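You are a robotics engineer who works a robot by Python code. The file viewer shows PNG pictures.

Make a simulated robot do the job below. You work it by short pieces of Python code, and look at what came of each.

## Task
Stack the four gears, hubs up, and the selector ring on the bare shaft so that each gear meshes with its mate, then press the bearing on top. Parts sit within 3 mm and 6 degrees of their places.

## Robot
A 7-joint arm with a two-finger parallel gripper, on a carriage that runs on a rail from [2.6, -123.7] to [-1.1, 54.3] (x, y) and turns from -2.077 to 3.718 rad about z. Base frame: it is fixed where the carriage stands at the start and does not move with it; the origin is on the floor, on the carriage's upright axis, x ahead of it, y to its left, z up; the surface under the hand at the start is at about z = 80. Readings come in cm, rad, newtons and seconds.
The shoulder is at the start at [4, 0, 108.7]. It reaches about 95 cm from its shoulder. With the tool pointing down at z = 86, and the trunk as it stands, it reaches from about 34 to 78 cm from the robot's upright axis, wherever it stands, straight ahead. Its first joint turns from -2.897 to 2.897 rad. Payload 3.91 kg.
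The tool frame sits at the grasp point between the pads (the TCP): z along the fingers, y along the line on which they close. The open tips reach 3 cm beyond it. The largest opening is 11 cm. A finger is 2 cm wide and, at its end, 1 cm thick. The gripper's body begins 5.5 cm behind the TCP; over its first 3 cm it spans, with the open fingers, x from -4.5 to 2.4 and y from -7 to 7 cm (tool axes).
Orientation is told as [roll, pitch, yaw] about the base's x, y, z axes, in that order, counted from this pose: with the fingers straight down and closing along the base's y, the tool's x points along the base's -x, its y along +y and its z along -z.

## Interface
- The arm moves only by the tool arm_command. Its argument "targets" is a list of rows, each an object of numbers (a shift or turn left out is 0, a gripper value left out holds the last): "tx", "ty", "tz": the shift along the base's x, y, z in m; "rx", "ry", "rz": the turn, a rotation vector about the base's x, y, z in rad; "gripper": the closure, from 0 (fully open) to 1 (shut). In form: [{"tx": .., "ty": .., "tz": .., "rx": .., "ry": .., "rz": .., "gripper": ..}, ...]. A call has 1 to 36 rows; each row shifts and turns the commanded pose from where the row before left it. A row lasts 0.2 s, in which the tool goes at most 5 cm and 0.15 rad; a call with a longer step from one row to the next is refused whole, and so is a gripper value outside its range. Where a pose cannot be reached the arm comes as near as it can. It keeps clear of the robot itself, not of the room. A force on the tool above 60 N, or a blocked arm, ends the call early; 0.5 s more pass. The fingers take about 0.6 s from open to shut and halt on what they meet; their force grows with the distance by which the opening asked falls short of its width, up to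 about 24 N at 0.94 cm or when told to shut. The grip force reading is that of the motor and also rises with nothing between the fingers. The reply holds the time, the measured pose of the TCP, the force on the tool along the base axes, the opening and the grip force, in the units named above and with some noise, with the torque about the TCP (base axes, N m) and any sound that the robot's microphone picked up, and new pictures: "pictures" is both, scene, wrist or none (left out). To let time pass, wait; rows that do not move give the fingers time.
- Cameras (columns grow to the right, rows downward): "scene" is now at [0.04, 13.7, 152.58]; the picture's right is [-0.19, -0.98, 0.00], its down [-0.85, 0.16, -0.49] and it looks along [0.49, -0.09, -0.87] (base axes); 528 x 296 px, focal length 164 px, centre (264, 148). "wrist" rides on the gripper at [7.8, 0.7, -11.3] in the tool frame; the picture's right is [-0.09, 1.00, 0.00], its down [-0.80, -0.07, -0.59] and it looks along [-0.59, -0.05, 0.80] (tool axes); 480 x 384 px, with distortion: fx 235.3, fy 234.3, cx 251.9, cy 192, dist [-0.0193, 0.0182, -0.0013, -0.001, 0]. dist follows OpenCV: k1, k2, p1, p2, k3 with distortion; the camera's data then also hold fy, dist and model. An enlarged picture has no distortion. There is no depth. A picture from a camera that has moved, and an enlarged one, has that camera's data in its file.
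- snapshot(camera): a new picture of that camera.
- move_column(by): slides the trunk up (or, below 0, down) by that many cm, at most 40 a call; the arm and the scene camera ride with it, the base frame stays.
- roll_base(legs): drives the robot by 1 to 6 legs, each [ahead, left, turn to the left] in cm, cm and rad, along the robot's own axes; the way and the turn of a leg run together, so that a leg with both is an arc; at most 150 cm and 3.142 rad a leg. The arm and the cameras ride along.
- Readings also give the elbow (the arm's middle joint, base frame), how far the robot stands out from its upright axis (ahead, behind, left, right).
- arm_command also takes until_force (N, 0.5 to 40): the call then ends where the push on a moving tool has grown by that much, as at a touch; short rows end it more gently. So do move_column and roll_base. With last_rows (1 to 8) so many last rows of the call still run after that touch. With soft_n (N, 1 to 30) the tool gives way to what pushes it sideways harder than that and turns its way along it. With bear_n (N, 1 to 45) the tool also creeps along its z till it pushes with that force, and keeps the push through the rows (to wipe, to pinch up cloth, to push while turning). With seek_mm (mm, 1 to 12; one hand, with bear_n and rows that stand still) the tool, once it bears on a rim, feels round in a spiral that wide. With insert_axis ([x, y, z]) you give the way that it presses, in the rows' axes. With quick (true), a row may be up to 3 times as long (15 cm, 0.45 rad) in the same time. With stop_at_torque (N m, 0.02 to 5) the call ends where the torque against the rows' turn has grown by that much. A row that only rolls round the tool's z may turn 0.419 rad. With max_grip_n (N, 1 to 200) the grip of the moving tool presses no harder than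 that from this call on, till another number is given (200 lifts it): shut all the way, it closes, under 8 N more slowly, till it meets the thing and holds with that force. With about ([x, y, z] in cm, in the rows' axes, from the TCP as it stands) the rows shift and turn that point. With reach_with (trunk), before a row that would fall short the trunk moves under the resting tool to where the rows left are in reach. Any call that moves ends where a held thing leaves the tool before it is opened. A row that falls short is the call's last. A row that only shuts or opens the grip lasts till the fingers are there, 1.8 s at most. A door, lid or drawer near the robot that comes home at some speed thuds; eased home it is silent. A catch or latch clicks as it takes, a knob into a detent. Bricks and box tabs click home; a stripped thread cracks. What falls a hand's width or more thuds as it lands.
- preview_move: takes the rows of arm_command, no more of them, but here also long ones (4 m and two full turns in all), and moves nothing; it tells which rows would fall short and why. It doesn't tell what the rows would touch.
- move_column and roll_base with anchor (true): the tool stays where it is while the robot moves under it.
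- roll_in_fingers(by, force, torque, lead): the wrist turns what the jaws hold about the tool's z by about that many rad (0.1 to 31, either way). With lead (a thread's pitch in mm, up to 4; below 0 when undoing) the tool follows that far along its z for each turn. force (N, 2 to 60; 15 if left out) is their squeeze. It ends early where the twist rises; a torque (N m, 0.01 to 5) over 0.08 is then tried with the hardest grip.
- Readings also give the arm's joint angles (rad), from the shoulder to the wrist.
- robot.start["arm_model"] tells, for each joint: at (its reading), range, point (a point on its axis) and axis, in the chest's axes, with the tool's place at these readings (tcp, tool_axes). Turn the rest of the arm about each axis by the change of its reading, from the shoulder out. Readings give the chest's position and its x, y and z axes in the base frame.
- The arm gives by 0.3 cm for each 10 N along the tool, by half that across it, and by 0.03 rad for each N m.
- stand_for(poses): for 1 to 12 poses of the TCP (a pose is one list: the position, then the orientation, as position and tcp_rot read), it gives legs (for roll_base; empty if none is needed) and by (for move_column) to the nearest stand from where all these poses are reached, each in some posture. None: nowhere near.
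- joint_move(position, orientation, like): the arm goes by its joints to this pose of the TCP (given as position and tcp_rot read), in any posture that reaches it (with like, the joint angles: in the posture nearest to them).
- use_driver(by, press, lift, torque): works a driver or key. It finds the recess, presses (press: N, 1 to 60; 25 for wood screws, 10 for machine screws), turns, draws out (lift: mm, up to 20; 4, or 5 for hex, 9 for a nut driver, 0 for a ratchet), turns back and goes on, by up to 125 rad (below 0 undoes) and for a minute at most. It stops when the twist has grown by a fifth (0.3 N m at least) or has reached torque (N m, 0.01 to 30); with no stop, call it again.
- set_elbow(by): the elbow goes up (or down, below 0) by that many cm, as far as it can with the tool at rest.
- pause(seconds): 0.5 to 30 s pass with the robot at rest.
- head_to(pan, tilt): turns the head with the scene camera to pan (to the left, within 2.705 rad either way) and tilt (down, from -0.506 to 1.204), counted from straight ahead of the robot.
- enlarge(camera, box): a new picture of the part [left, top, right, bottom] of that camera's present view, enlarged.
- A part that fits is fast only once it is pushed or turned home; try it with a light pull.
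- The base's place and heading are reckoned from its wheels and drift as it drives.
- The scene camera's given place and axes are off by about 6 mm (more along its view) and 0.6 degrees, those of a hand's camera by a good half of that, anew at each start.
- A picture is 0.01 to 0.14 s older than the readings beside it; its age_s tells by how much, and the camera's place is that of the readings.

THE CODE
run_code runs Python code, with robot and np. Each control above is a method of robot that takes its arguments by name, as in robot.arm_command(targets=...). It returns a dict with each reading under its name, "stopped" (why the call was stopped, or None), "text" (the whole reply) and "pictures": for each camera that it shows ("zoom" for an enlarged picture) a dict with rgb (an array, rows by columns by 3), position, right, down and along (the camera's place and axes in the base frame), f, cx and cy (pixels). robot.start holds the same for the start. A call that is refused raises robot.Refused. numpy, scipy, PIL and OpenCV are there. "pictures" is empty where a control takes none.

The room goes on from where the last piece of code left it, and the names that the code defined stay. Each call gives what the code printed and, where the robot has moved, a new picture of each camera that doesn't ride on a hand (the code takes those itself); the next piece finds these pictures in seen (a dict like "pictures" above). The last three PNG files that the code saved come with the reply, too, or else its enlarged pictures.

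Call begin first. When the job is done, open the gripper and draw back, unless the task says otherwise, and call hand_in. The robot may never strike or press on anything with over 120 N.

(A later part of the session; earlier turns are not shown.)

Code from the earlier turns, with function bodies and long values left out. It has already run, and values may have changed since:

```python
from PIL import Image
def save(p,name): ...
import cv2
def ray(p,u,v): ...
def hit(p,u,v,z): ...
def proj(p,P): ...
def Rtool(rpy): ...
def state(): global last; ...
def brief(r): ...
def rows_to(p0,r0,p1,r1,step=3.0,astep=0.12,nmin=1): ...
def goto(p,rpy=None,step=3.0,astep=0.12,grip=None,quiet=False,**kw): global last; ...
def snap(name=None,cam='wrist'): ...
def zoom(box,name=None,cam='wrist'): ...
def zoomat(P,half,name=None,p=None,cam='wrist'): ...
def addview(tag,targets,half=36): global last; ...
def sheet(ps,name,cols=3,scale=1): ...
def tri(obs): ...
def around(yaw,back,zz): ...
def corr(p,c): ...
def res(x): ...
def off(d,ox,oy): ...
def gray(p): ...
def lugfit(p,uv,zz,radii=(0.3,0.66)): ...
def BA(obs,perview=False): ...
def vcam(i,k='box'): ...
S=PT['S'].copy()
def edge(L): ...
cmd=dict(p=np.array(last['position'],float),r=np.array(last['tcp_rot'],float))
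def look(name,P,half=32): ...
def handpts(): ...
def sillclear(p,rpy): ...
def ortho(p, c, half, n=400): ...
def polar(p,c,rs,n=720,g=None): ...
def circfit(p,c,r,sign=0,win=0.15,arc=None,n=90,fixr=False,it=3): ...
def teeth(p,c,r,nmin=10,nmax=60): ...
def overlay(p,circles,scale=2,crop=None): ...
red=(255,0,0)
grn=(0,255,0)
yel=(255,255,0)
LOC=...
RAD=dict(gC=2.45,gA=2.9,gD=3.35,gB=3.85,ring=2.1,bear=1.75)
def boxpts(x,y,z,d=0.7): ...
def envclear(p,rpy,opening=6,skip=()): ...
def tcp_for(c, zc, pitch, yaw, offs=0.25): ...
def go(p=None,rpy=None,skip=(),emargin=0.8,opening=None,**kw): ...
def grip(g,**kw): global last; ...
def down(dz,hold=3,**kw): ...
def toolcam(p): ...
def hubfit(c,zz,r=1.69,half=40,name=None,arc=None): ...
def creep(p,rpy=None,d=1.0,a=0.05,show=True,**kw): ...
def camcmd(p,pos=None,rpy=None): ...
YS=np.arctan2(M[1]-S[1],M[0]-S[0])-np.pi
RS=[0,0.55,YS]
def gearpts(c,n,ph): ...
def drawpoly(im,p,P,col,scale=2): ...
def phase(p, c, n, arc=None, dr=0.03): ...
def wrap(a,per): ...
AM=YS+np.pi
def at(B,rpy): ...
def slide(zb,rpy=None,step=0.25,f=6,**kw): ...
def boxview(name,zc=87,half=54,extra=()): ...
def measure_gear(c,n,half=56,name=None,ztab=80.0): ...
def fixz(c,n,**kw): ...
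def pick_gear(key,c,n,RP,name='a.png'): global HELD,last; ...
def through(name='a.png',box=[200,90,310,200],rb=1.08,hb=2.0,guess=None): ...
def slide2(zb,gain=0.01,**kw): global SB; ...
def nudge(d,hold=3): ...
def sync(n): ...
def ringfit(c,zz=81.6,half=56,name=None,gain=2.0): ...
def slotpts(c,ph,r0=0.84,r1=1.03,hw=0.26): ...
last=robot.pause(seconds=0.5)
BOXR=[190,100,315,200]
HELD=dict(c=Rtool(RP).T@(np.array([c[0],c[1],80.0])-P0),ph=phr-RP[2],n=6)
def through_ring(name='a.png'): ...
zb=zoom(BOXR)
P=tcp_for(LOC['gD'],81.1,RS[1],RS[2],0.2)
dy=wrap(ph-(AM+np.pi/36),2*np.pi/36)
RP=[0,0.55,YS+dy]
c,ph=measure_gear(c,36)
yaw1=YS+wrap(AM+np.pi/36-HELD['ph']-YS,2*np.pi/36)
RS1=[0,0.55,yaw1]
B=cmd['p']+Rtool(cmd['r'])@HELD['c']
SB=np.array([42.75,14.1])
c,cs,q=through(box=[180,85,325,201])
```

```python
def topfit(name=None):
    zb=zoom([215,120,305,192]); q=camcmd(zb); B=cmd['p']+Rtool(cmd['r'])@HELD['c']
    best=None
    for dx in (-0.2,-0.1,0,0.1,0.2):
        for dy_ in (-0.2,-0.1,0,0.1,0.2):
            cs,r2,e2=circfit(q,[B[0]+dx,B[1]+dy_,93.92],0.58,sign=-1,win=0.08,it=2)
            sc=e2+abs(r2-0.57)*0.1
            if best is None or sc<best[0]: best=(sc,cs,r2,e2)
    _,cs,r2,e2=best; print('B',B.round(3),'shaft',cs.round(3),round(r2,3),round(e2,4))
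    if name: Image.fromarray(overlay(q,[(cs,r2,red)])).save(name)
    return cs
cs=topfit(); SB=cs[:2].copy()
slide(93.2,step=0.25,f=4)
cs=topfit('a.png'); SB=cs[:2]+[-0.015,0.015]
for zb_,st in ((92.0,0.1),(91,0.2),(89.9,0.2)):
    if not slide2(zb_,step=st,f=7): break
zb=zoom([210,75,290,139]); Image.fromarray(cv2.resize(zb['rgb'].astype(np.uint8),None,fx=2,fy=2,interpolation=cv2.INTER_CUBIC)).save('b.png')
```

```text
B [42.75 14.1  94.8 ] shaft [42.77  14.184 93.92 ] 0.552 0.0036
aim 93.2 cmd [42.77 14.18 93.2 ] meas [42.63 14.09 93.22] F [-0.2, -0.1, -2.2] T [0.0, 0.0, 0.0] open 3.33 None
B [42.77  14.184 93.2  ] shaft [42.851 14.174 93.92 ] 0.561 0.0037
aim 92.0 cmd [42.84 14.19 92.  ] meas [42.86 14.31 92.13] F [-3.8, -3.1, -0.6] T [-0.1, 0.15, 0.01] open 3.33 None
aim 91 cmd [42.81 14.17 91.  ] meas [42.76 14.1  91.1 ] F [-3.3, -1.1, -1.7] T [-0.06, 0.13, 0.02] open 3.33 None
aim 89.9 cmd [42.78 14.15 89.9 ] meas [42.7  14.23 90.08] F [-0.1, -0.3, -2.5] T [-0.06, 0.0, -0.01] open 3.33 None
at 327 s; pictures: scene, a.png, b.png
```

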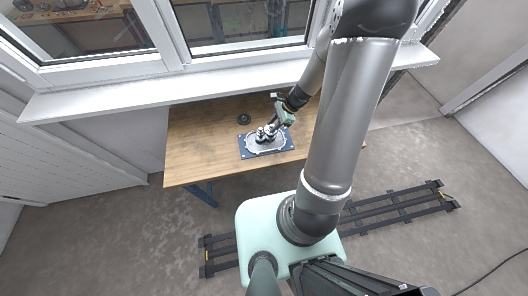

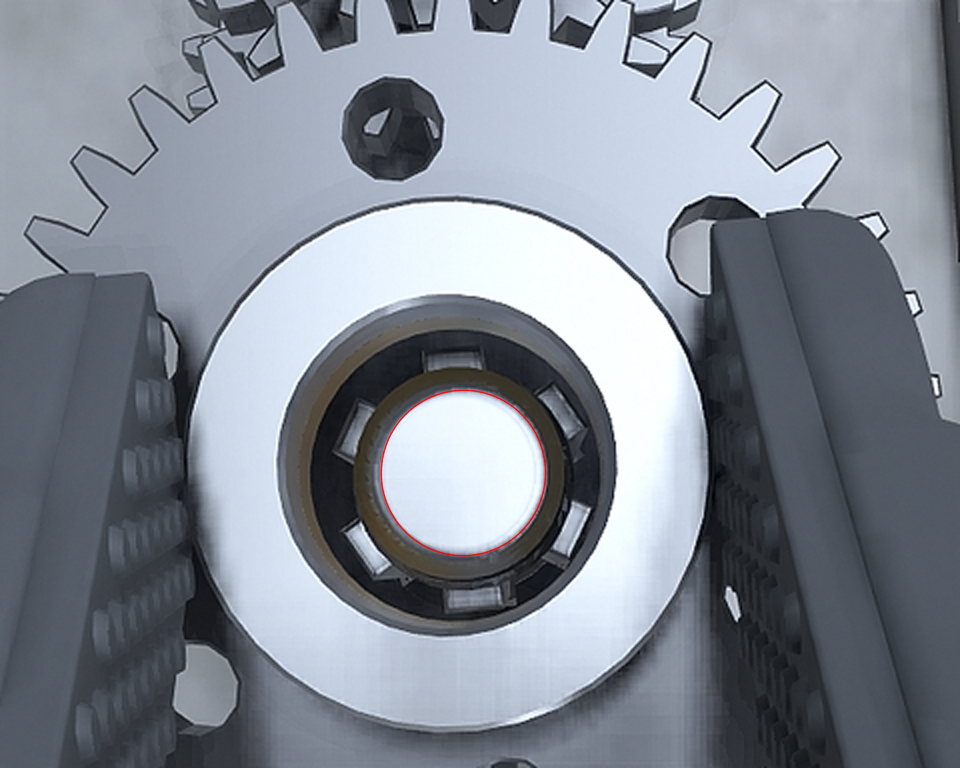

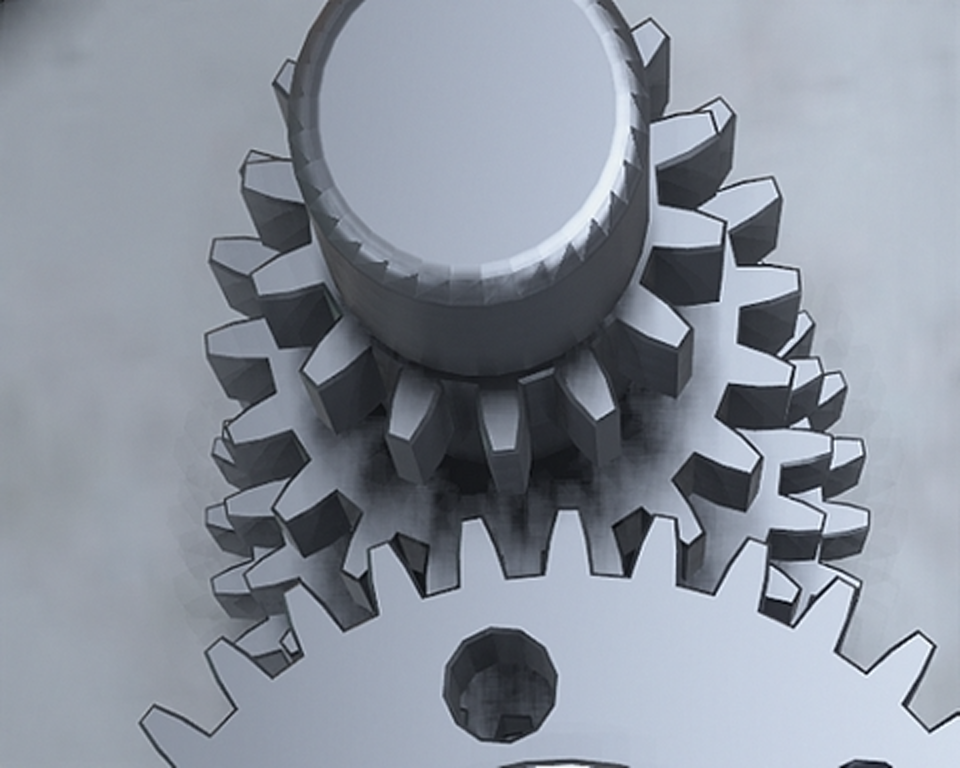

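```python
if slide(89.0,step=0.1,f=5):
    slide(88.1,step=0.08,f=6)
zb=zoom([210,75,290,139]); Image.fromarray(cv2.resize(zb['rgb'].astype(np.uint8),None,fx=2,fy=2,interpolation=cv2.INTER_CUBIC)).save('b.png')
```

```text
aim 89.0 cmd [42.76 14.05 89.9 ] meas [42.78 14.06 89.88] F [-4.4, -2.0, -0.5] T [-0.12, 0.13, 0.04] open 3.33 stopped in row 4: the force on the tool changed by as much as was asked; the commanded pose now lies on the row's line, as far along as the tool got
at 329 s; pictures: scene, b.png
```

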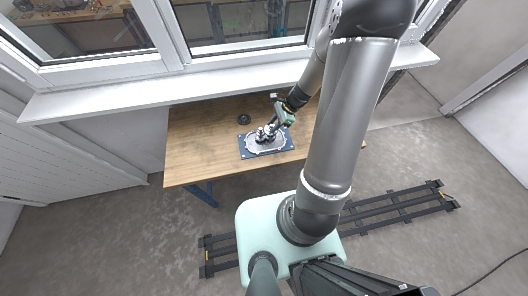

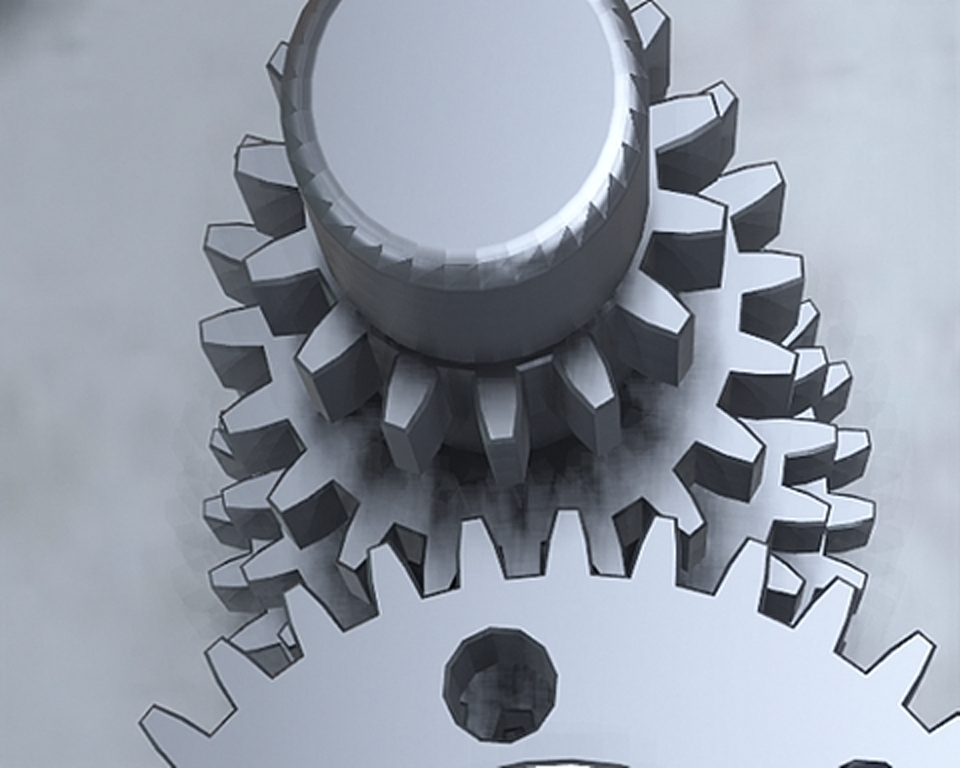

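```python
def feed(dist,step=0.12,fmax=7,gain=0.008):
    F=np.array(last['force']); n=int(round(dist/step))
    for i in range(n):
        lat=np.clip(gain*F[:2],-0.05,0.05) if np.hypot(*F[:2])>1.2 else np.zeros(2)
        r=nudge([lat[0],lat[1],-step]); F=np.array(r['force'])
        if F[2]>fmax or r['stopped']: return False
    return True
nudge([-0.04,-0.02,0])
feed(1.9,step=0.14,fmax=4)
zb=zoom([210,75,290,139]); Image.fromarray(cv2.resize(zb['rgb'].astype(np.uint8),None,fx=2,fy=2,interpolation=cv2.INTER_CUBIC)).save('b.png')
```

```text
[42.72 14.03 89.9 ] [42.77 14.06 89.91] F [-0.7, -1.1, -2.8] T [-0.05, 0.01, -0.02] None
[42.72 14.02 89.76] [42.7  14.24 89.7 ] F [0.2, -0.4, -2.7] T [-0.03, 0.02, 0.0] None
[42.72 14.02 89.62] [42.63 14.12 89.57] F [0.2, -0.7, -2.4] T [-0.04, 0.03, -0.02] None
[42.72 14.02 89.48] [42.7  14.01 89.52] F [-0.5, -3.4, -2.0] T [-0.1, -0.03, 0.01] None
[42.71 14.   89.34] [42.69 14.21 89.28] F [-2.4, -1.6, -1.7] T [-0.04, 0.04, 0.02] None
[42.69 13.98 89.2 ] [42.77 14.17 89.26] F [-2.5, -1.2, -2.4] T [-0.03, 0.04, 0.04] None
[42.67 13.97 89.06] [42.75 14.12 88.99] F [-0.5, -0.5, -2.2] T [0.0, 0.0, 0.03] None
[42.67 13.97 88.92] [42.75 14.09 88.78] F [-2.4, 0.2, -1.7] T [-0.07, 0.06, 0.05] None
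[42.65 13.98 88.78] [42.71 14.1  88.72] F [-0.8, -1.3, -2.4] T [-0.07, 0.01, 0.04] None
[42.65 13.97 88.64] [42.74 14.13 88.66] F [0.3, -1.0, -0.7] T [-0.02, 0.01, 0.0] None
[42.65 13.97 88.5 ] [42.73 14.13 88.66] F [-0.1, -0.5, 2.9] T [0.03, 0.06, 0.01] None
[42.65 13.97 88.36] [42.73 14.12 88.66] F [0.1, -0.2, 5.4] T [0.06, 0.08, 0.02] None
at 339 s; pictures: scene, b.png
```

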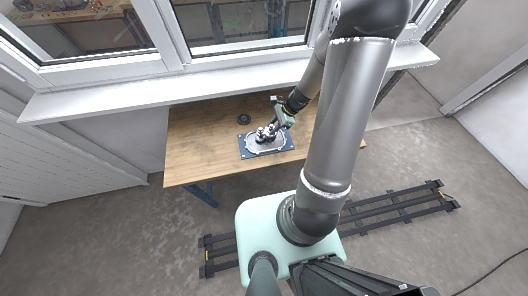

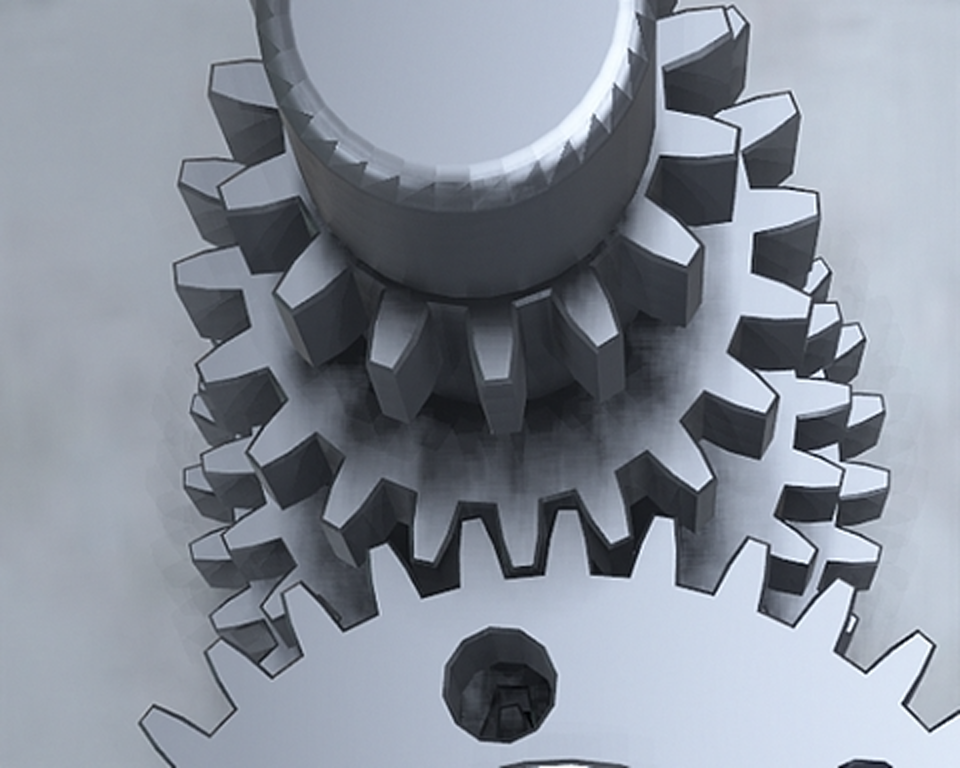

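```python
nudge([0,0,0.2])
grip(0.55)
go(cmd['p']+[0,-0.8,2],step=0.7,emargin=0.5,quiet=True)
go(cmd['p']+[0,-2,7],step=1.5,quiet=True)
LOC['stack']=S[:2].copy(); RAD['stack']=1.0
go([37,15,102],[0,0,0],quiet=True,grip=0.0)
zp=boxview('a.png',88.5,48)
del LOC['stack']
go([44,42,101],[0,0,0],quiet=True,grip=0.5); sync(4)
RB=[0,-0.65,-0.45]
P=tcp_for(LOC['gB'],81.15,RB[1],RB[2],0.15); print(P,envclear(P,RB,5.5,('gB',)),envclear(P+[0,0,1.3],RB,5.5,('gB',)))
go([49,42,90],RB,step=2); print(last['joint angles'],last['elbow'])
creep([54,36,86.3],d=2)
```

```text
[42.65 13.97 88.56] [42.74 14.13 88.65] F [0.1, -1.4, 2.1] T [-0.01, 0.08, 0.01] None
t 341.3 pos [42.76, 13.16, 92.85] rot [0.001, 0.554, -1.557] F [0.1, 0.2, 0.0] T [-0.02, -0.01, 0.01] open 4.94 gf 0.1 stop None
sync [ 0.06   0.084 -0.008 -0.001 -0.001 -0.   ]
[58.17694925 25.8186815  84.1434378 ] {'body': ('case', 4.2), 'cam': ('plate', 3.3), 'fing': ('table', 1.2), 'sill': 2.9} {'body': ('mate', 5.1), 'cam': ('case', 4.5), 'fing': ('table', 2.5), 'sill': 2.2}
t 351.5 pos [49.13, 42.06, 90.05] rot [0.002, -0.649, -0.455] F [-0.4, -0.6, 0.9] T [0.01, -0.03, 0.04] open 5.53 gf 0.1 stop None
    err [0.13 0.06 0.05] [ 0.002  0.    -0.004]
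[-1.084, 0.731, -0.37, 1.92, -0.89, 0.487, 2.073] [18.01, 37.14, 134.72]
352.3 [50.14, 40.73, 89.15] [-1.065, 0.749, -0.387, 1.923, -0.909, 0.45, 2.07] [0.5, -0.9, 0.0] [ 0.14 -0.07 -0.11]
353.2 [50.99, 39.64, 88.57] [-1.049, 0.77, -0.407, 1.925, -0.925, 0.414, 2.075] [-0.2, -0.8, 0.4] [-0.01  0.04  0.05]
353.9 [52.16, 38.39, 87.71] [-1.031, 0.792, -0.428, 1.923, -0.941, 0.375, 2.079] [-0.4, 0.5, 0.2] [ 0.16 -0.01 -0.07]
354.8 [52.97, 37.38, 87.05] [-1.018, 0.815, -0.447, 1.92, -0.955, 0.339, 2.082] [0.6, 0.5, 0.6] [-0.03  0.18  0.01]
355.7 [54.21, 36.21, 86.3] [-0.997, 0.84, -0.463, 1.909, -0.967, 0.305, 2.08] [0.0, -0.3, -0.3] [0.21 0.21 0.  ]
at 356 s; pictures: scene, a.png
```

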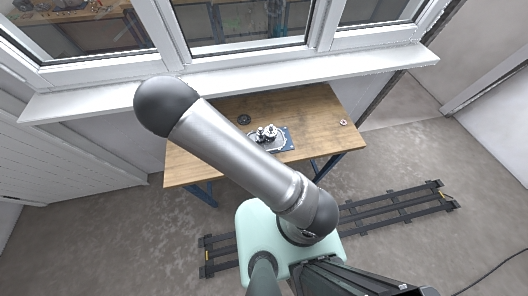

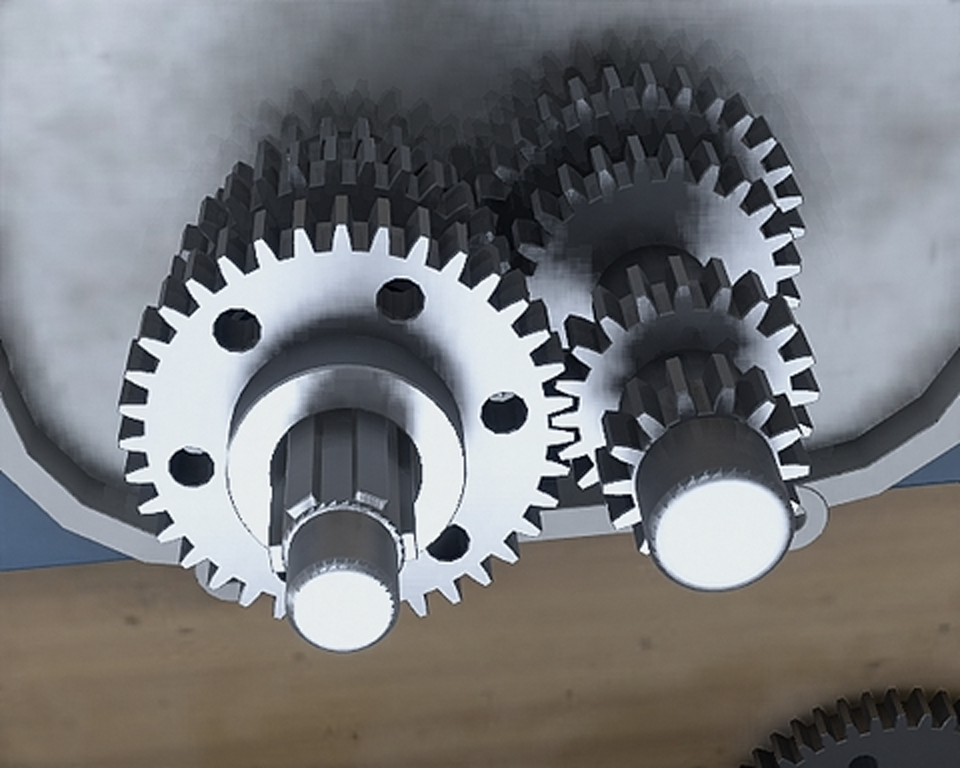

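```python
sync(6)
creep([57,30,85.8],d=1.5,skip=('gB',))
creep(P+[0,0,1.45],d=1.2,skip=('gB',))
w=snap(); zp=zoomat([LOC['gB'][0],LOC['gB'][1],81.5],64,None,camcmd(w)); q=camcmd(zp)
c,r1,e1=circfit(q,[LOC['gB'][0],LOC['gB'][1],82],1.69,win=0.35); c2,r2,e2=circfit(q,c,1.03,win=0.12); print(c,r1,e1,c2,r2,e2)
Image.fromarray(overlay(q,[(c,r1,red),(c2,r2,grn)])).save('a.png')
```

```text
sync [ 0.1    0.068 -0.012  0.001  0.004 -0.001]
356.6 [54.7, 34.96, 86.18] [-0.984, 0.845, -0.483, 1.918, -0.979, 0.276, 2.079] [1.1, -1.1, 0.0] [ 0.02  0.11 -0.01]
357.4 [55.21, 33.55, 86.16] [-0.976, 0.846, -0.506, 1.929, -0.991, 0.246, 2.077] [0.0, 0.2, 0.8] [-0.05 -0.09  0.07]
358.3 [55.76, 32.38, 86.07] [-0.963, 0.855, -0.527, 1.93, -1.004, 0.216, 2.073] [0.3, 0.1, -0.4] [-0.08 -0.05  0.07]
359.0 [56.49, 31.24, 85.8] [-0.955, 0.867, -0.55, 1.936, -1.012, 0.183, 2.073] [0.2, -0.2, -1.0] [ 0.07  0.03 -0.1 ]
359.7 [56.82, 29.81, 85.84] [-0.944, 0.876, -0.572, 1.939, -1.023, 0.152, 2.07] [0.3, 0.0, 0.4] [-0.18 -0.19  0.04]
360.5 [57.29, 28.88, 85.67] [-0.937, 0.883, -0.592, 1.943, -1.028, 0.127, 2.068] [1.4, -0.6, 0.2] [-0.   -0.07 -0.08]
361.3 [57.61, 27.91, 85.64] [-0.934, 0.892, -0.614, 1.95, -1.033, 0.098, 2.066] [0.9, 0.4, -0.1] [ 0.02  0.   -0.06]
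362.0 [57.9, 26.84, 85.58] [-0.934, 0.901, -0.641, 1.957, -1.037, 0.07, 2.065] [-0.2, -0.8, 0.4] [ 0.02 -0.02 -0.07]
362.9 [58.18, 25.81, 85.53] [-0.927, 0.909, -0.661, 1.96, -1.04, 0.042, 2.059] [0.1, 0.5, -0.3] [ 0.   -0.01 -0.06]
[59.31874892 25.20436934 82.        ] 1.711516937367671 0.014740721056940131 [59.2952194  25.21807521 82.        ] 1.0350457333922347 0.0052243006741644615
at 363 s; pictures: scene, a.png
```

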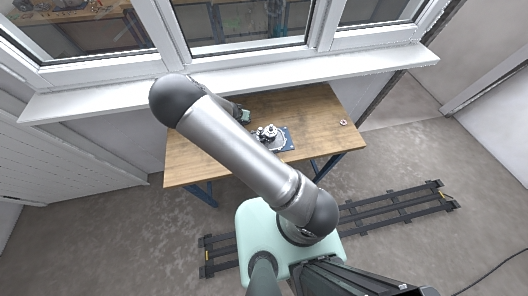

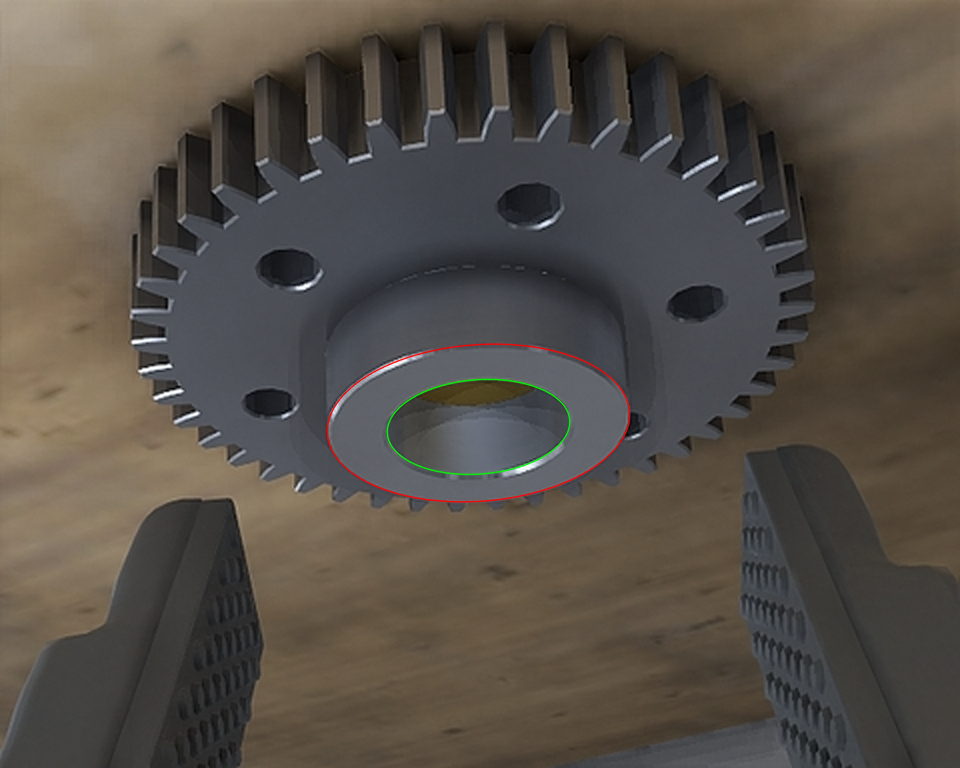

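```python
g=np.array([59.22,25.27])
go(tcp_for(g,81.17,RB[1],RB[2],0.15),step=0.2,skip=('gB',),until_force=4)
Ppick=cmd['p'].copy()
grip(1.0); last=robot.pause(seconds=0.5); brief(last)
del LOC['gB']
go(cmd['p']+[-0.2,0.2,1.3],step=0.3); print(last['joint angles'])
zb=zoom([165,85,335,221]); Image.fromarray(np.clip(zb['rgb']*1.4,0,255).astype(np.uint8)).save('a.png')
```

```text
t 364.9 pos [58.3, 25.79, 84.06] rot [0.0, -0.645, -0.449] F [-0.1, 0.4, 0.4] T [0.02, 0.01, -0.04] open 5.53 gf 0.1 stop None
    err [ 0.13  0.01 -0.1 ] [0.002 0.005 0.001]
t 365.7 pos [58.3, 25.79, 84.06] rot [-0.002, -0.645, -0.449] F [0.1, 0.5, 0.2] T [-0.11, -0.04, -0.05] open 3.25 gf 23.9 stop None
t 366.2 pos [58.3, 25.79, 84.06] rot [-0.002, -0.648, -0.448] F [-0.3, 0.2, 0.6] T [-0.05, -0.01, -0.03] open 3.26 gf 24.2 stop None
t 367.5 pos [58.05, 25.99, 85.41] rot [-0.002, -0.645, -0.449] F [-0.4, 0.2, -3.7] T [0.0, 0.05, 0.01] open 3.26 gf 23.8 stop None
    err [ 0.08  0.01 -0.05] [ 0.001  0.005 -0.   ]
[-0.935, 0.915, -0.667, 1.963, -1.023, 0.038, 2.051]
at 368 s; pictures: scene, a.png
```

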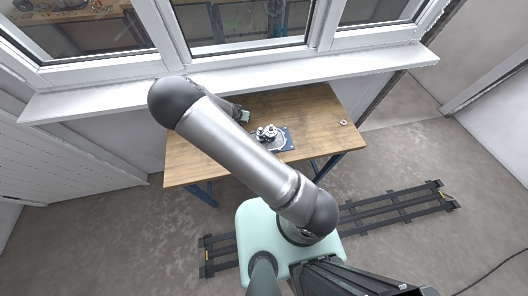

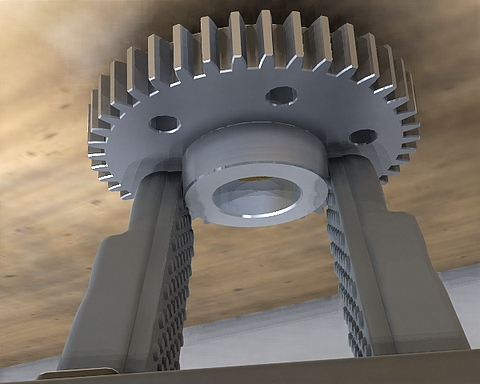

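```python
PUT=np.array([45,43.])
Pp=Ppick+np.r_[PUT-g,0]
go([56,36,86.2],step=0.8,quiet=True)
go(Pp+[0,0,2],step=0.9); print(last['joint angles'])
go(Pp+[0,0,0.35],step=0.4,quiet=True,emargin=None)
go(Pp+[0,0,-0.35],step=0.08,until_force=5,emargin=None)
grip(0.5)
go(cmd['p']+[-1,0.5,4],step=1.0,emargin=None,quiet=True)
LOC['gB']=PUT.copy()
go([44,43,93],RB,quiet=True)
go([44,43,94],[0,0,-0.45],quiet=True)
go([44,43,94],[0,0,YS],quiet=True)
P=tcp_for(PUT,81.1,RS[1],RS[2],0.2)
go(P+[0,0,4],RS); print(last['joint angles']); sync(5)
cmd['p'][2]+=fixz(LOC['gB'],42)
c,ph=measure_gear(LOC['gB'],42,name='a.png',half=58)
```

```text
t 374.3 pos [43.88, 43.65, 86.08] rot [0.0, -0.645, -0.449] F [-0.1, 0.2, -2.9] T [0.02, 0.01, 0.0] open 3.26 gf 23.9 stop None
    err [-0.07  0.14 -0.08] [0.002 0.005 0.001]
[-1.236, 0.801, -0.421, 1.988, -0.904, 0.435, 2.234]
t 377.9 pos [44.14, 43.47, 84.07] rot [-0.002, -0.645, -0.449] F [0.2, 1.2, -3.2] T [-0.03, 0.05, -0.01] open 3.26 gf 24.3 stop stopped in row 9: the force on the tool changed by as much as was asked; the commanded pose now lies on the row's line, as far along as the tool got
    err [0. 0. 0.] [0. 0. 0.]
t 378.4 pos [44.15, 43.48, 84.08] rot [-0.002, -0.645, -0.449] F [-0.3, -0.6, 0.1] T [0.01, 0.01, 0.01] open 5.46 gf 0.0 stop None
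t 386.4 pos [44.84, 42.25, 88.23] rot [0.003, 0.545, -1.548] F [-0.3, -0.4, -0.3] T [0.02, 0.05, 0.01] open 5.46 gf 0.0 stop None
    err [-0.18  0.17  0.05] [-0.005 -0.003  0.001]
[0.035, 0.749, 0.562, 2.032, 0.524, 0.284, 1.417]
sync [-0.08   0.079  0.056 -0.004 -0.002  0.001]
r 1.0777031960238341 dz 0.02765924511889623
bore [45.124 42.939 82.   ] 1.078 0.0003 phase 1.07 2.7
at 386 s; pictures: scene, a.png
```

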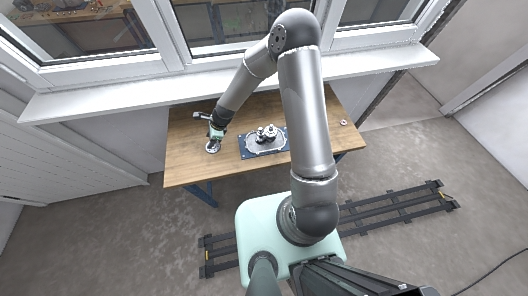

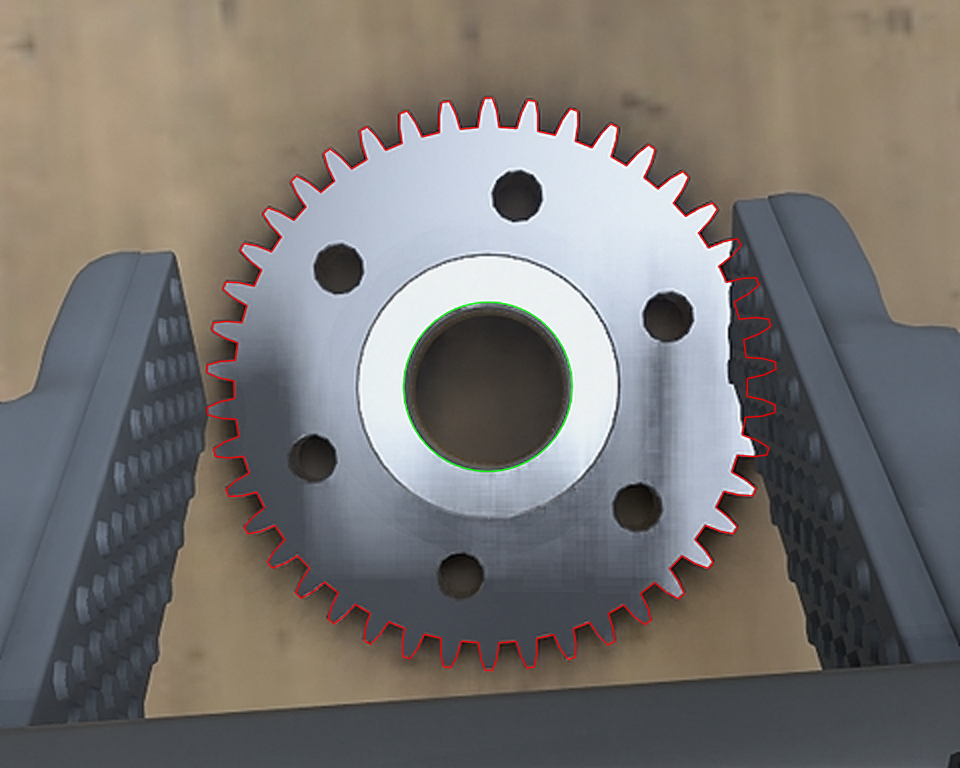

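```python
dy=wrap(ph-(AM+np.pi/42),2*np.pi/42); print('turn',np.degrees(dy))
RP=[0,0.55,YS+dy]
go(tcp_for(c,81.1,RP[1],RP[2],0.2)+[0,0,1.3],RP,skip=('gB',),step=1)
c,ph=measure_gear(c,42); dz=fixz(c,42); cmd['p'][2]+=dz
pick_gear('gB',c,42,RP,'b.png')
yaw1=YS+wrap(AM+np.pi/42-HELD['ph']-YS,2*np.pi/42); RS1=[0,0.55,yaw1]
B=cmd['p']+Rtool(cmd['r'])@HELD['c']
SB=np.array([42.75,14.12])
go(at([43,42,88],RS1),RS1,step=1.5,quiet=True)
go(at([43,42,97],RS1),RS1,step=1.5,quiet=True)
go(at([SB[0],SB[1],97],RS1),RS1,step=2,quiet=True)
go(at([SB[0],SB[1],94.8],RS1),RS1,step=1)
c,cs,q=through(box=[180,80,325,196]); cs=topfit()
```

```text
turn -0.10545557871568287
t 387.3 pos [44.98, 42.03, 85.43] rot [0.001, 0.545, -1.55] F [-0.6, -1.1, 0.5] T [0.02, 0.01, 0.0] open 5.46 gf 0.0 stop None
    err [-0.16  0.01 -0.05] [-0.005 -0.001  0.002]
bore [45.112 43.008 82.   ] 1.082 0.0041 phase 0.93 2.73
r 1.083439032400687 dz -0.06713498328247777
t 388.4 pos [45.14, 42.09, 84.13] rot [0.001, 0.545, -1.55] F [0.3, 0.5, 0.9] T [0.01, -0.03, 0.02] open 5.46 gf 0.0 stop None
    err [ 0.01 -0.   -0.05] [-0.005 -0.001  0.002]
t 389.4 pos [45.14, 42.09, 84.13] rot [0.001, 0.545, -1.55] F [0.3, 0.2, -0.6] T [0.07, 0.05, 0.02] open 3.3 gf 24.2 stop None
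t 389.9 pos [45.14, 42.09, 84.13] rot [0.001, 0.545, -1.55] F [-0.2, -0.1, -0.2] T [-0.02, -0.09, -0.01] open 3.3 gf 24.2 stop None
[45.11629867 42.97939303 82.        ] 1.0708768449482144 0.0003984315520997317
t 391.3 pos [45.21, 42.01, 87.33] rot [0.002, 0.545, -1.55] F [-0.2, 0.5, -3.2] T [-0.01, 0.01, 0.01] open 3.3 gf 24.0 stop None
    err [ 0.08 -0.08  0.15] [-0.005 -0.002  0.001]
[45.11364602 42.98146163 82.        ] 1.0697412100086838 0.001332316108816678
{'c': array([-1.42715485e+00,  1.52975681e-03,  4.02839460e+00]), 'ph': np.float64(1.5620696805349248), 'n': 42} 2.3759399395268237 yaw to seat off by 0.5000000000000094
t 398.3 pos [42.71, 13.33, 99.12] rot [0.002, 0.545, -1.54] F [0.0, -0.5, -3.7] T [-0.01, 0.02, -0.02] open 3.29 gf 23.9 stop None
    err [-0.06  0.1   0.14] [-0.005 -0.002  0.   ]
bore [42.748 14.119 96.8  ] 1.07 0.0003
shaft [42.7   14.169 93.8  ] 0.738 0.0069
mate 20 off 0.77 1.57
mate 14 off -8.68 1.67
B [42.75 14.12 94.8 ] shaft [42.745 14.18  93.92 ] 0.552 0.0035
at 398 s; pictures: scene, b.png, a.png
```

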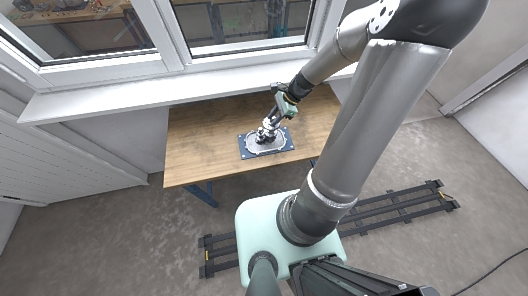

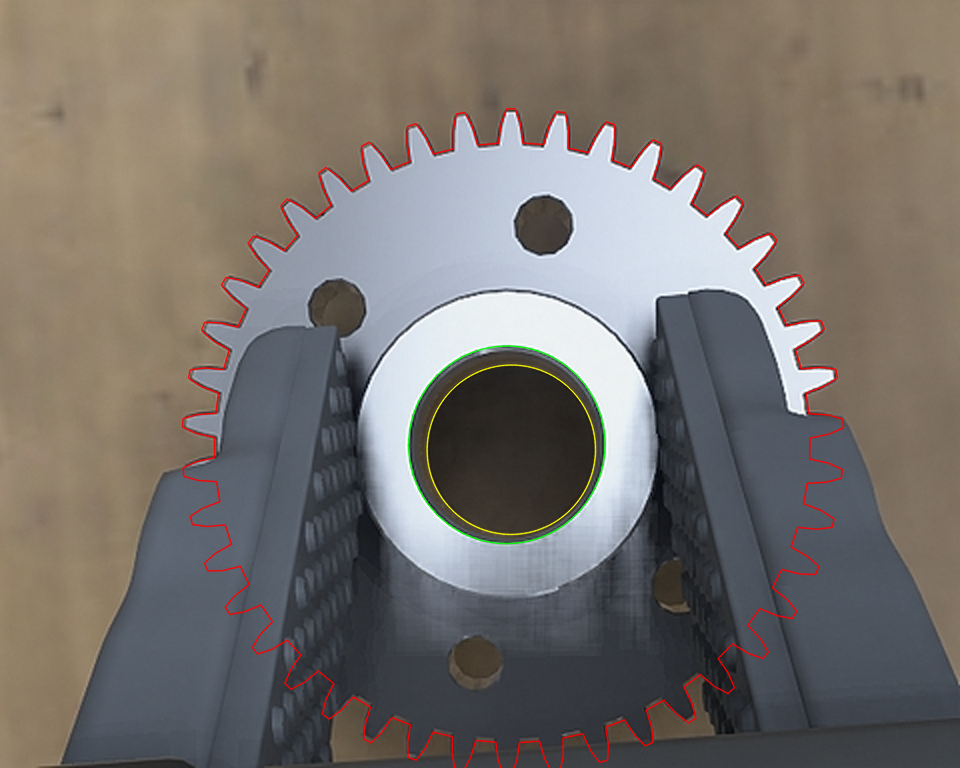

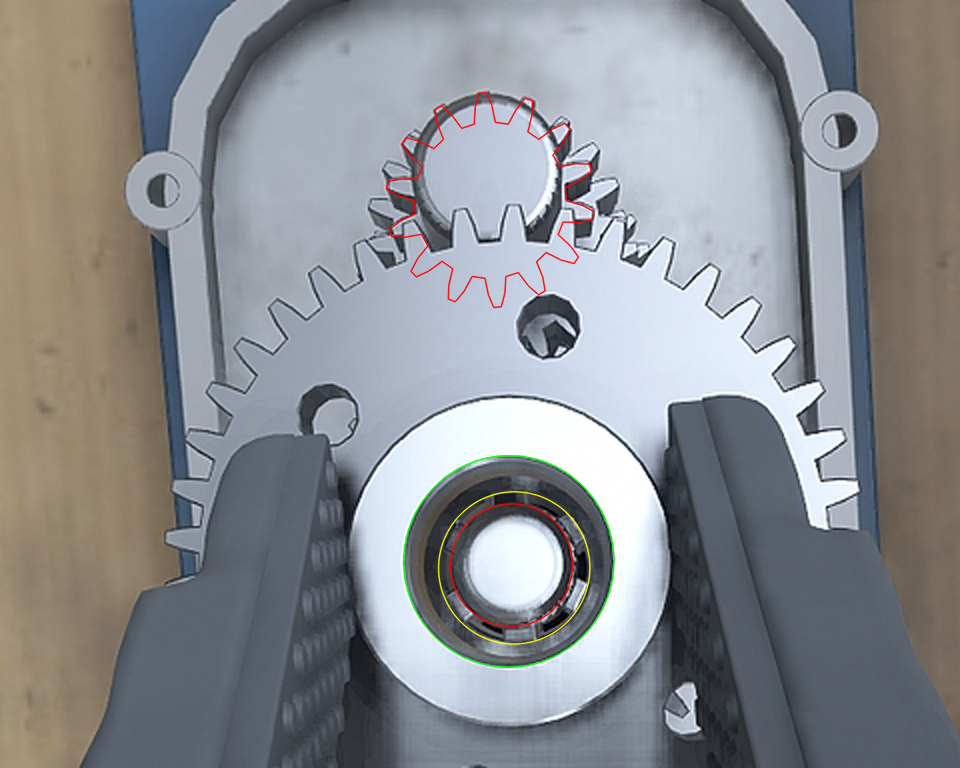

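```python
SB=cs[:2].copy()
slide(93.5,step=0.2,f=5)
cs=topfit(); SB=cs[:2]+[-0.03,-0.01]
slide(93.2,step=0.1,f=5)
cs=topfit('a.png')
feed(1.4,step=0.14,fmax=2)
zb=zoom([210,70,290,134]); Image.fromarray(cv2.resize(zb['rgb'].astype(np.uint8),None,fx=2,fy=2,interpolation=cv2.INTER_CUBIC)).save('b.png')
```

```text
aim 93.5 cmd [42.75 14.18 93.5 ] meas [42.73 14.09 93.41] F [-0.3, -0.8, -3.7] T [-0.03, 0.01, 0.0] open 3.29 None
B [42.745 14.18  93.5  ] shaft [42.806 14.189 93.92 ] 0.556 0.0027
aim 93.2 cmd [42.78 14.18 93.2 ] meas [42.63 14.15 93.26] F [0.1, -1.4, -1.7] T [-0.04, 0.02, -0.03] open 3.29 None
B [42.776 14.179 93.2  ] shaft [42.824 14.135 93.92 ] 0.564 0.0045
[42.78 14.18 93.06] [42.69 14.13 93.  ] F [-0.7, 0.8, -3.8] T [-0.07, 0.0, 0.05] None
[42.78 14.18 92.92] [42.74 14.14 92.87] F [0.5, 0.2, -3.4] T [-0.04, 0.04, 0.03] None
[42.78 14.18 92.78] [42.66 14.22 92.79] F [0.2, -0.9, -3.1] T [-0.05, -0.02, 0.01] None
[42.78 14.18 92.64] [42.8  14.12 92.76] F [0.0, 0.6, -3.8] T [-0.04, -0.02, 0.03] None
[42.78 14.18 92.5 ] [42.69 14.14 92.54] F [0.4, 0.7, -3.5] T [-0.01, 0.03, -0.03] None
[42.78 14.18 92.36] [42.73 14.17 92.49] F [-0.5, -0.7, -4.0] T [-0.06, 0.01, 0.03] None
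[42.78 14.18 92.22] [42.88 14.2  92.18] F [-0.8, 0.0, -3.0] T [-0.05, 0.01, -0.05] None
[42.78 14.18 92.08] [42.8  14.2  92.21] F [0.6, -1.1, -3.8] T [-0.05, 0.01, -0.02] None
[42.78 14.17 91.94] [42.66 14.22 92.11] F [0.0, 0.6, -3.1] T [-0.05, -0.04, 0.0] None
[42.78 14.17 91.8 ] [42.68 14.09 91.91] F [0.1, 0.0, -3.2] T [-0.02, -0.02, 0.01] None
at 411 s; pictures: scene, a.png, b.png
```

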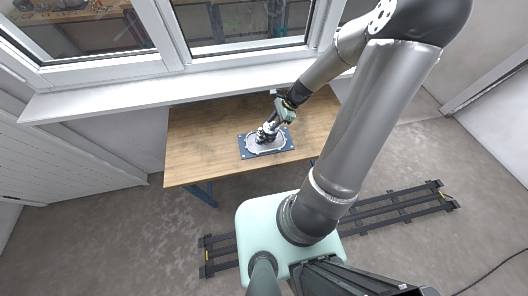

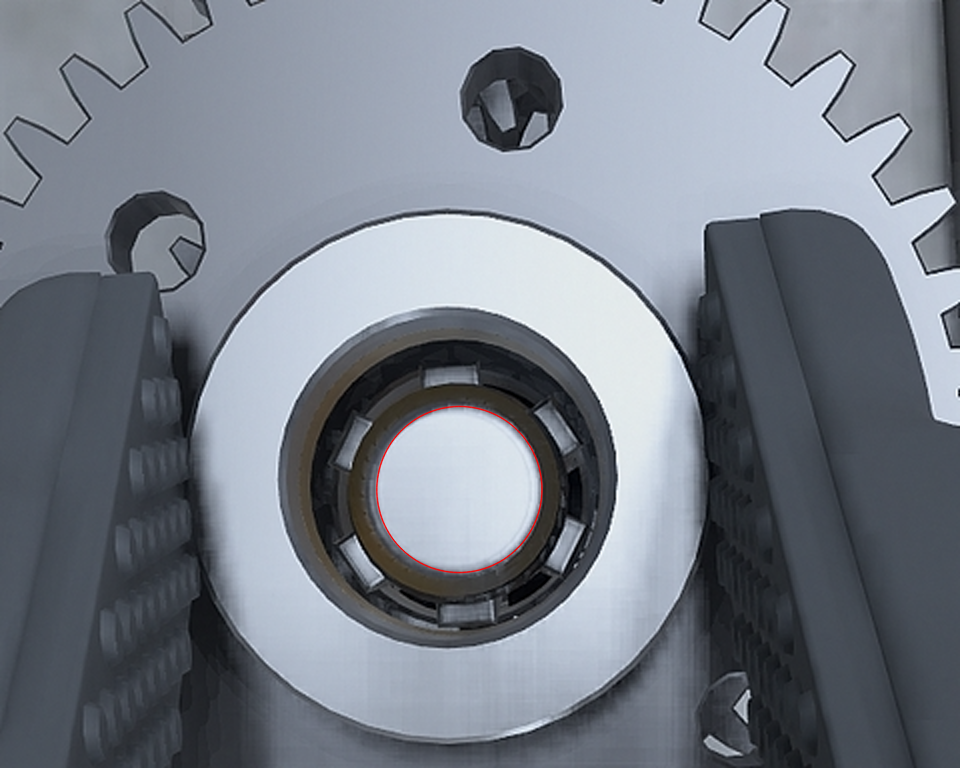

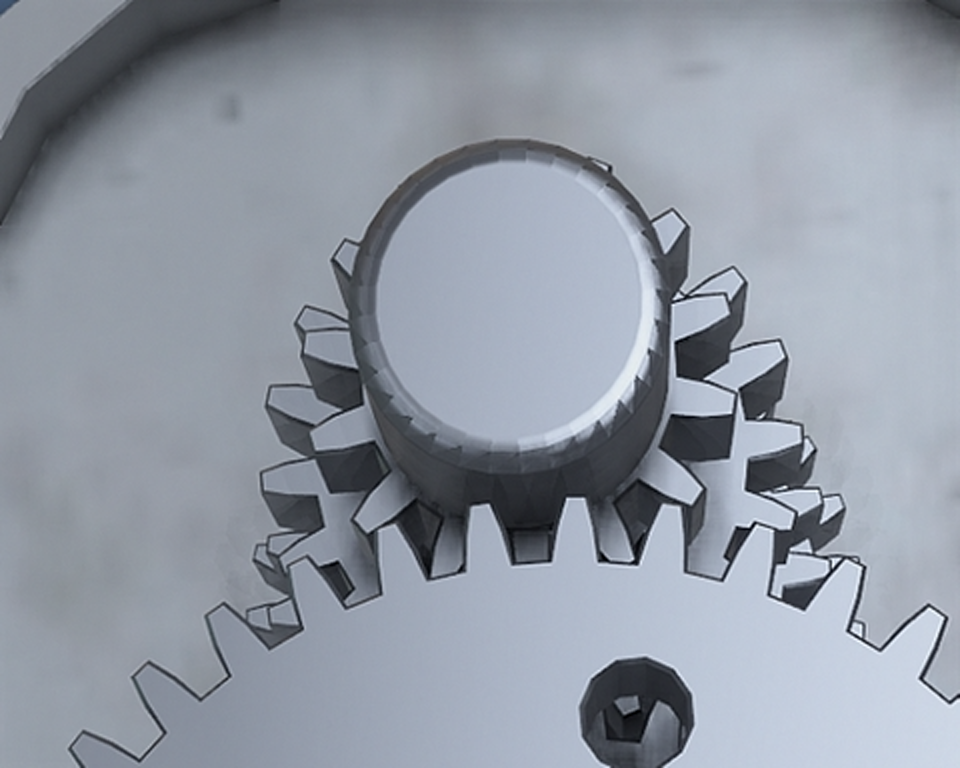

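```python
feed(1.8,step=0.12,fmax=3)
zb=zoom([210,70,290,134]); Image.fromarray(cv2.resize(zb['rgb'].astype(np.uint8),None,fx=2,fy=2,interpolation=cv2.INTER_CUBIC)).save('b.png')
```

```text
[42.78 14.17 91.68] [42.7 14.1 91.7] F [0.3, -0.2, -3.9] T [-0.05, -0.02, -0.01] None
[42.78 14.17 91.56] [42.64 14.09 91.7 ] F [0.4, -0.3, -4.0] T [-0.05, -0.02, 0.01] None
[42.78 14.17 91.44] [42.7  14.11 91.6 ] F [-0.5, 0.7, -3.9] T [-0.02, 0.01, 0.0] None
[42.78 14.17 91.32] [42.65 14.16 91.5 ] F [-0.3, -0.1, -3.8] T [-0.07, 0.0, 0.01] None
[42.78 14.17 91.2 ] [42.69 14.01 91.46] F [-0.6, -0.3, -3.4] T [-0.01, -0.02, 0.01] None
[42.78 14.17 91.08] [42.7  14.06 91.16] F [0.2, 0.7, -2.8] T [-0.04, 0.0, 0.02] None
[42.78 14.17 90.96] [42.65 14.11 91.13] F [-0.3, -0.8, -3.3] T [-0.02, 0.02, 0.0] None
[42.78 14.17 90.84] [42.72 14.08 90.89] F [-0.5, 0.7, -2.6] T [-0.04, 0.01, -0.05] None
[42.78 14.17 90.72] [42.74 14.04 90.8 ] F [0.8, 0.7, -3.0] T [-0.02, 0.02, 0.0] None
[42.78 14.17 90.6 ] [42.74 14.16 90.64] F [0.3, 1.6, -1.8] T [0.03, 0.01, 0.0] None
[42.78 14.18 90.48] [42.74 14.14 90.62] F [-2.2, 0.2, 3.8] T [0.05, 0.08, 0.02] None
at 421 s; pictures: scene, b.png
```

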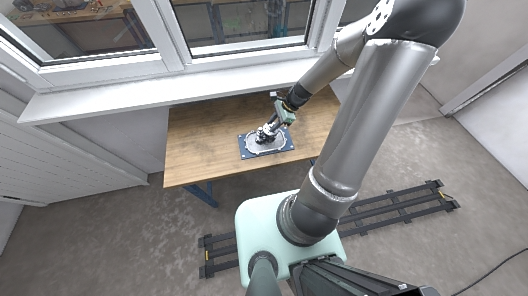

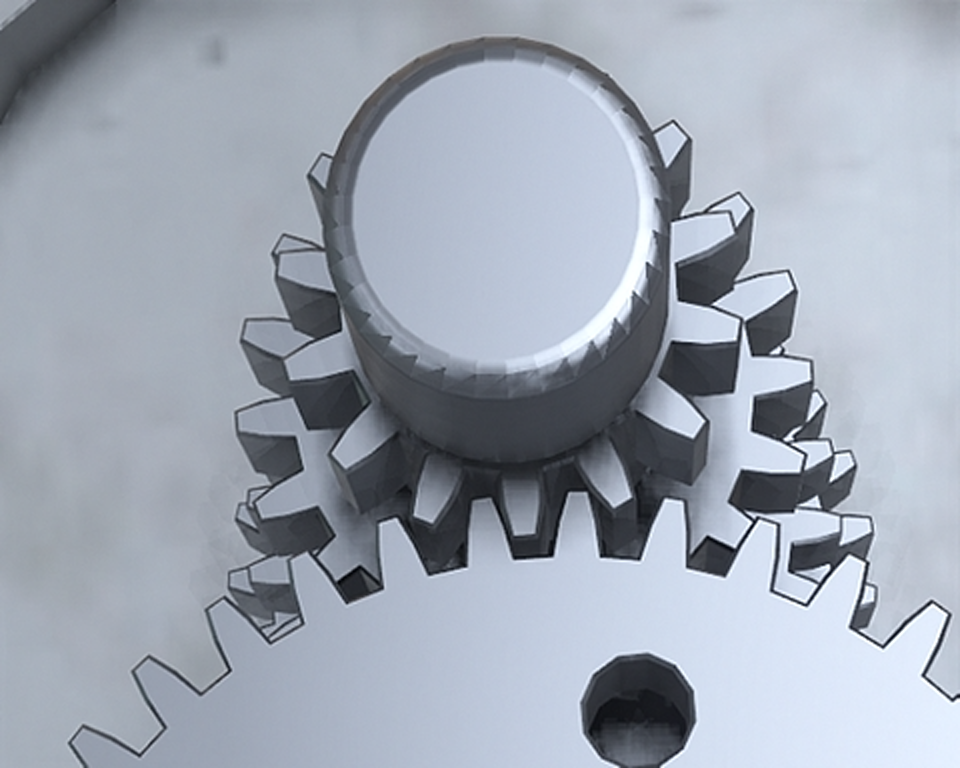

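```python
nudge([0,0,0.08])
grip(0.55)
go(cmd['p']+[0,-0.8,2],step=0.7,emargin=0.5,quiet=True)
go(cmd['p']+[0,-2,5],step=1.5,quiet=True)
P=tcp_for(LOC['bear'],80.2,RS[1],RS[2],0.15)
go([44,-5,100],RS,quiet=True,grip=0.48)
print(robot.preview_move(targets=rows_to(cmd['p'],cmd['r'],P+[0,0,8],RS,5)+rows_to(P+[0,0,8],RS,P,RS,2))['text'])
go(P+[0,0,8],RS,quiet=True)
go(P+[0,0,4],RS,step=2); sync(5); print(last['joint angles'],last['elbow'])
def bearfit(c,zt_=81.1,half=36,name=None,q=None):
    if q is None:
        w=snap(); q=camcmd(zoomat([c[0],c[1],zt_-0.3],half,None,camcmd(w)))
    qr=dict(q); rgb=q['rgb'].astype(float); qr['rgb']=np.repeat((rgb[...,0]-rgb[...,2])[...,None],3,2)
    c1,r1,e1=circfit(qr,[c[0],c[1],zt_],1.47,sign=-1,win=0.35); c1,r1,e1=circfit(qr,c1,r1,sign=-1,win=0.1); c2,r2,e2=circfit(qr,c1,1.03,sign=1,win=0.15)
    print('seal',c1.round(3),round(r1,4),round(e1,4),c2.round(3),round(r2,4),round(e2,4))
    if name: Image.fromarray(overlay(q,[(c1,r1,grn),(c2,r2,grn),(c1,1.75,yel),(c1,0.75,yel),(c1-[0,0,1.1],0.75,(0,255,255))])).save(name)
    return (c1+c2)/2,r1,q
c,r1,q=bearfit(LOC['bear'],name='a.png')
```

```text
[42.78 14.18 90.56] [42.73 14.14 90.62] F [-0.8, -0.6, 0.4] T [0.04, 0.07, 0.02] None
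t 422.5 pos [42.78, 13.38, 94.69] rot [0.0, 0.546, -1.541] F [-0.1, -0.4, -1.0] T [0.02, 0.03, 0.01] open 5.0 gf 0.0 stop None
every row is in reach
t 429.9 pos [46.5, -28.57, 87.38] rot [0.002, 0.548, -1.549] F [0.0, 0.1, -0.2] T [-0.01, 0.0, 0.01] open 5.78 gf 0.0 stop None
    err [-0.02  0.08  0.1 ] [-0.002 -0.002  0.   ]
sync [-0.026  0.068  0.028 -0.003 -0.001  0.   ]
[0.962, 1.126, 0.162, 1.052, 0.197, 1.405, 0.616] [24.72, -16.1, 121.76]
seal [ 46.348 -27.923  81.1  ] 1.4738 0.0002 [ 46.348 -27.921  81.1  ] 1.0503 0.0013
at 430 s; pictures: scene, a.png
```

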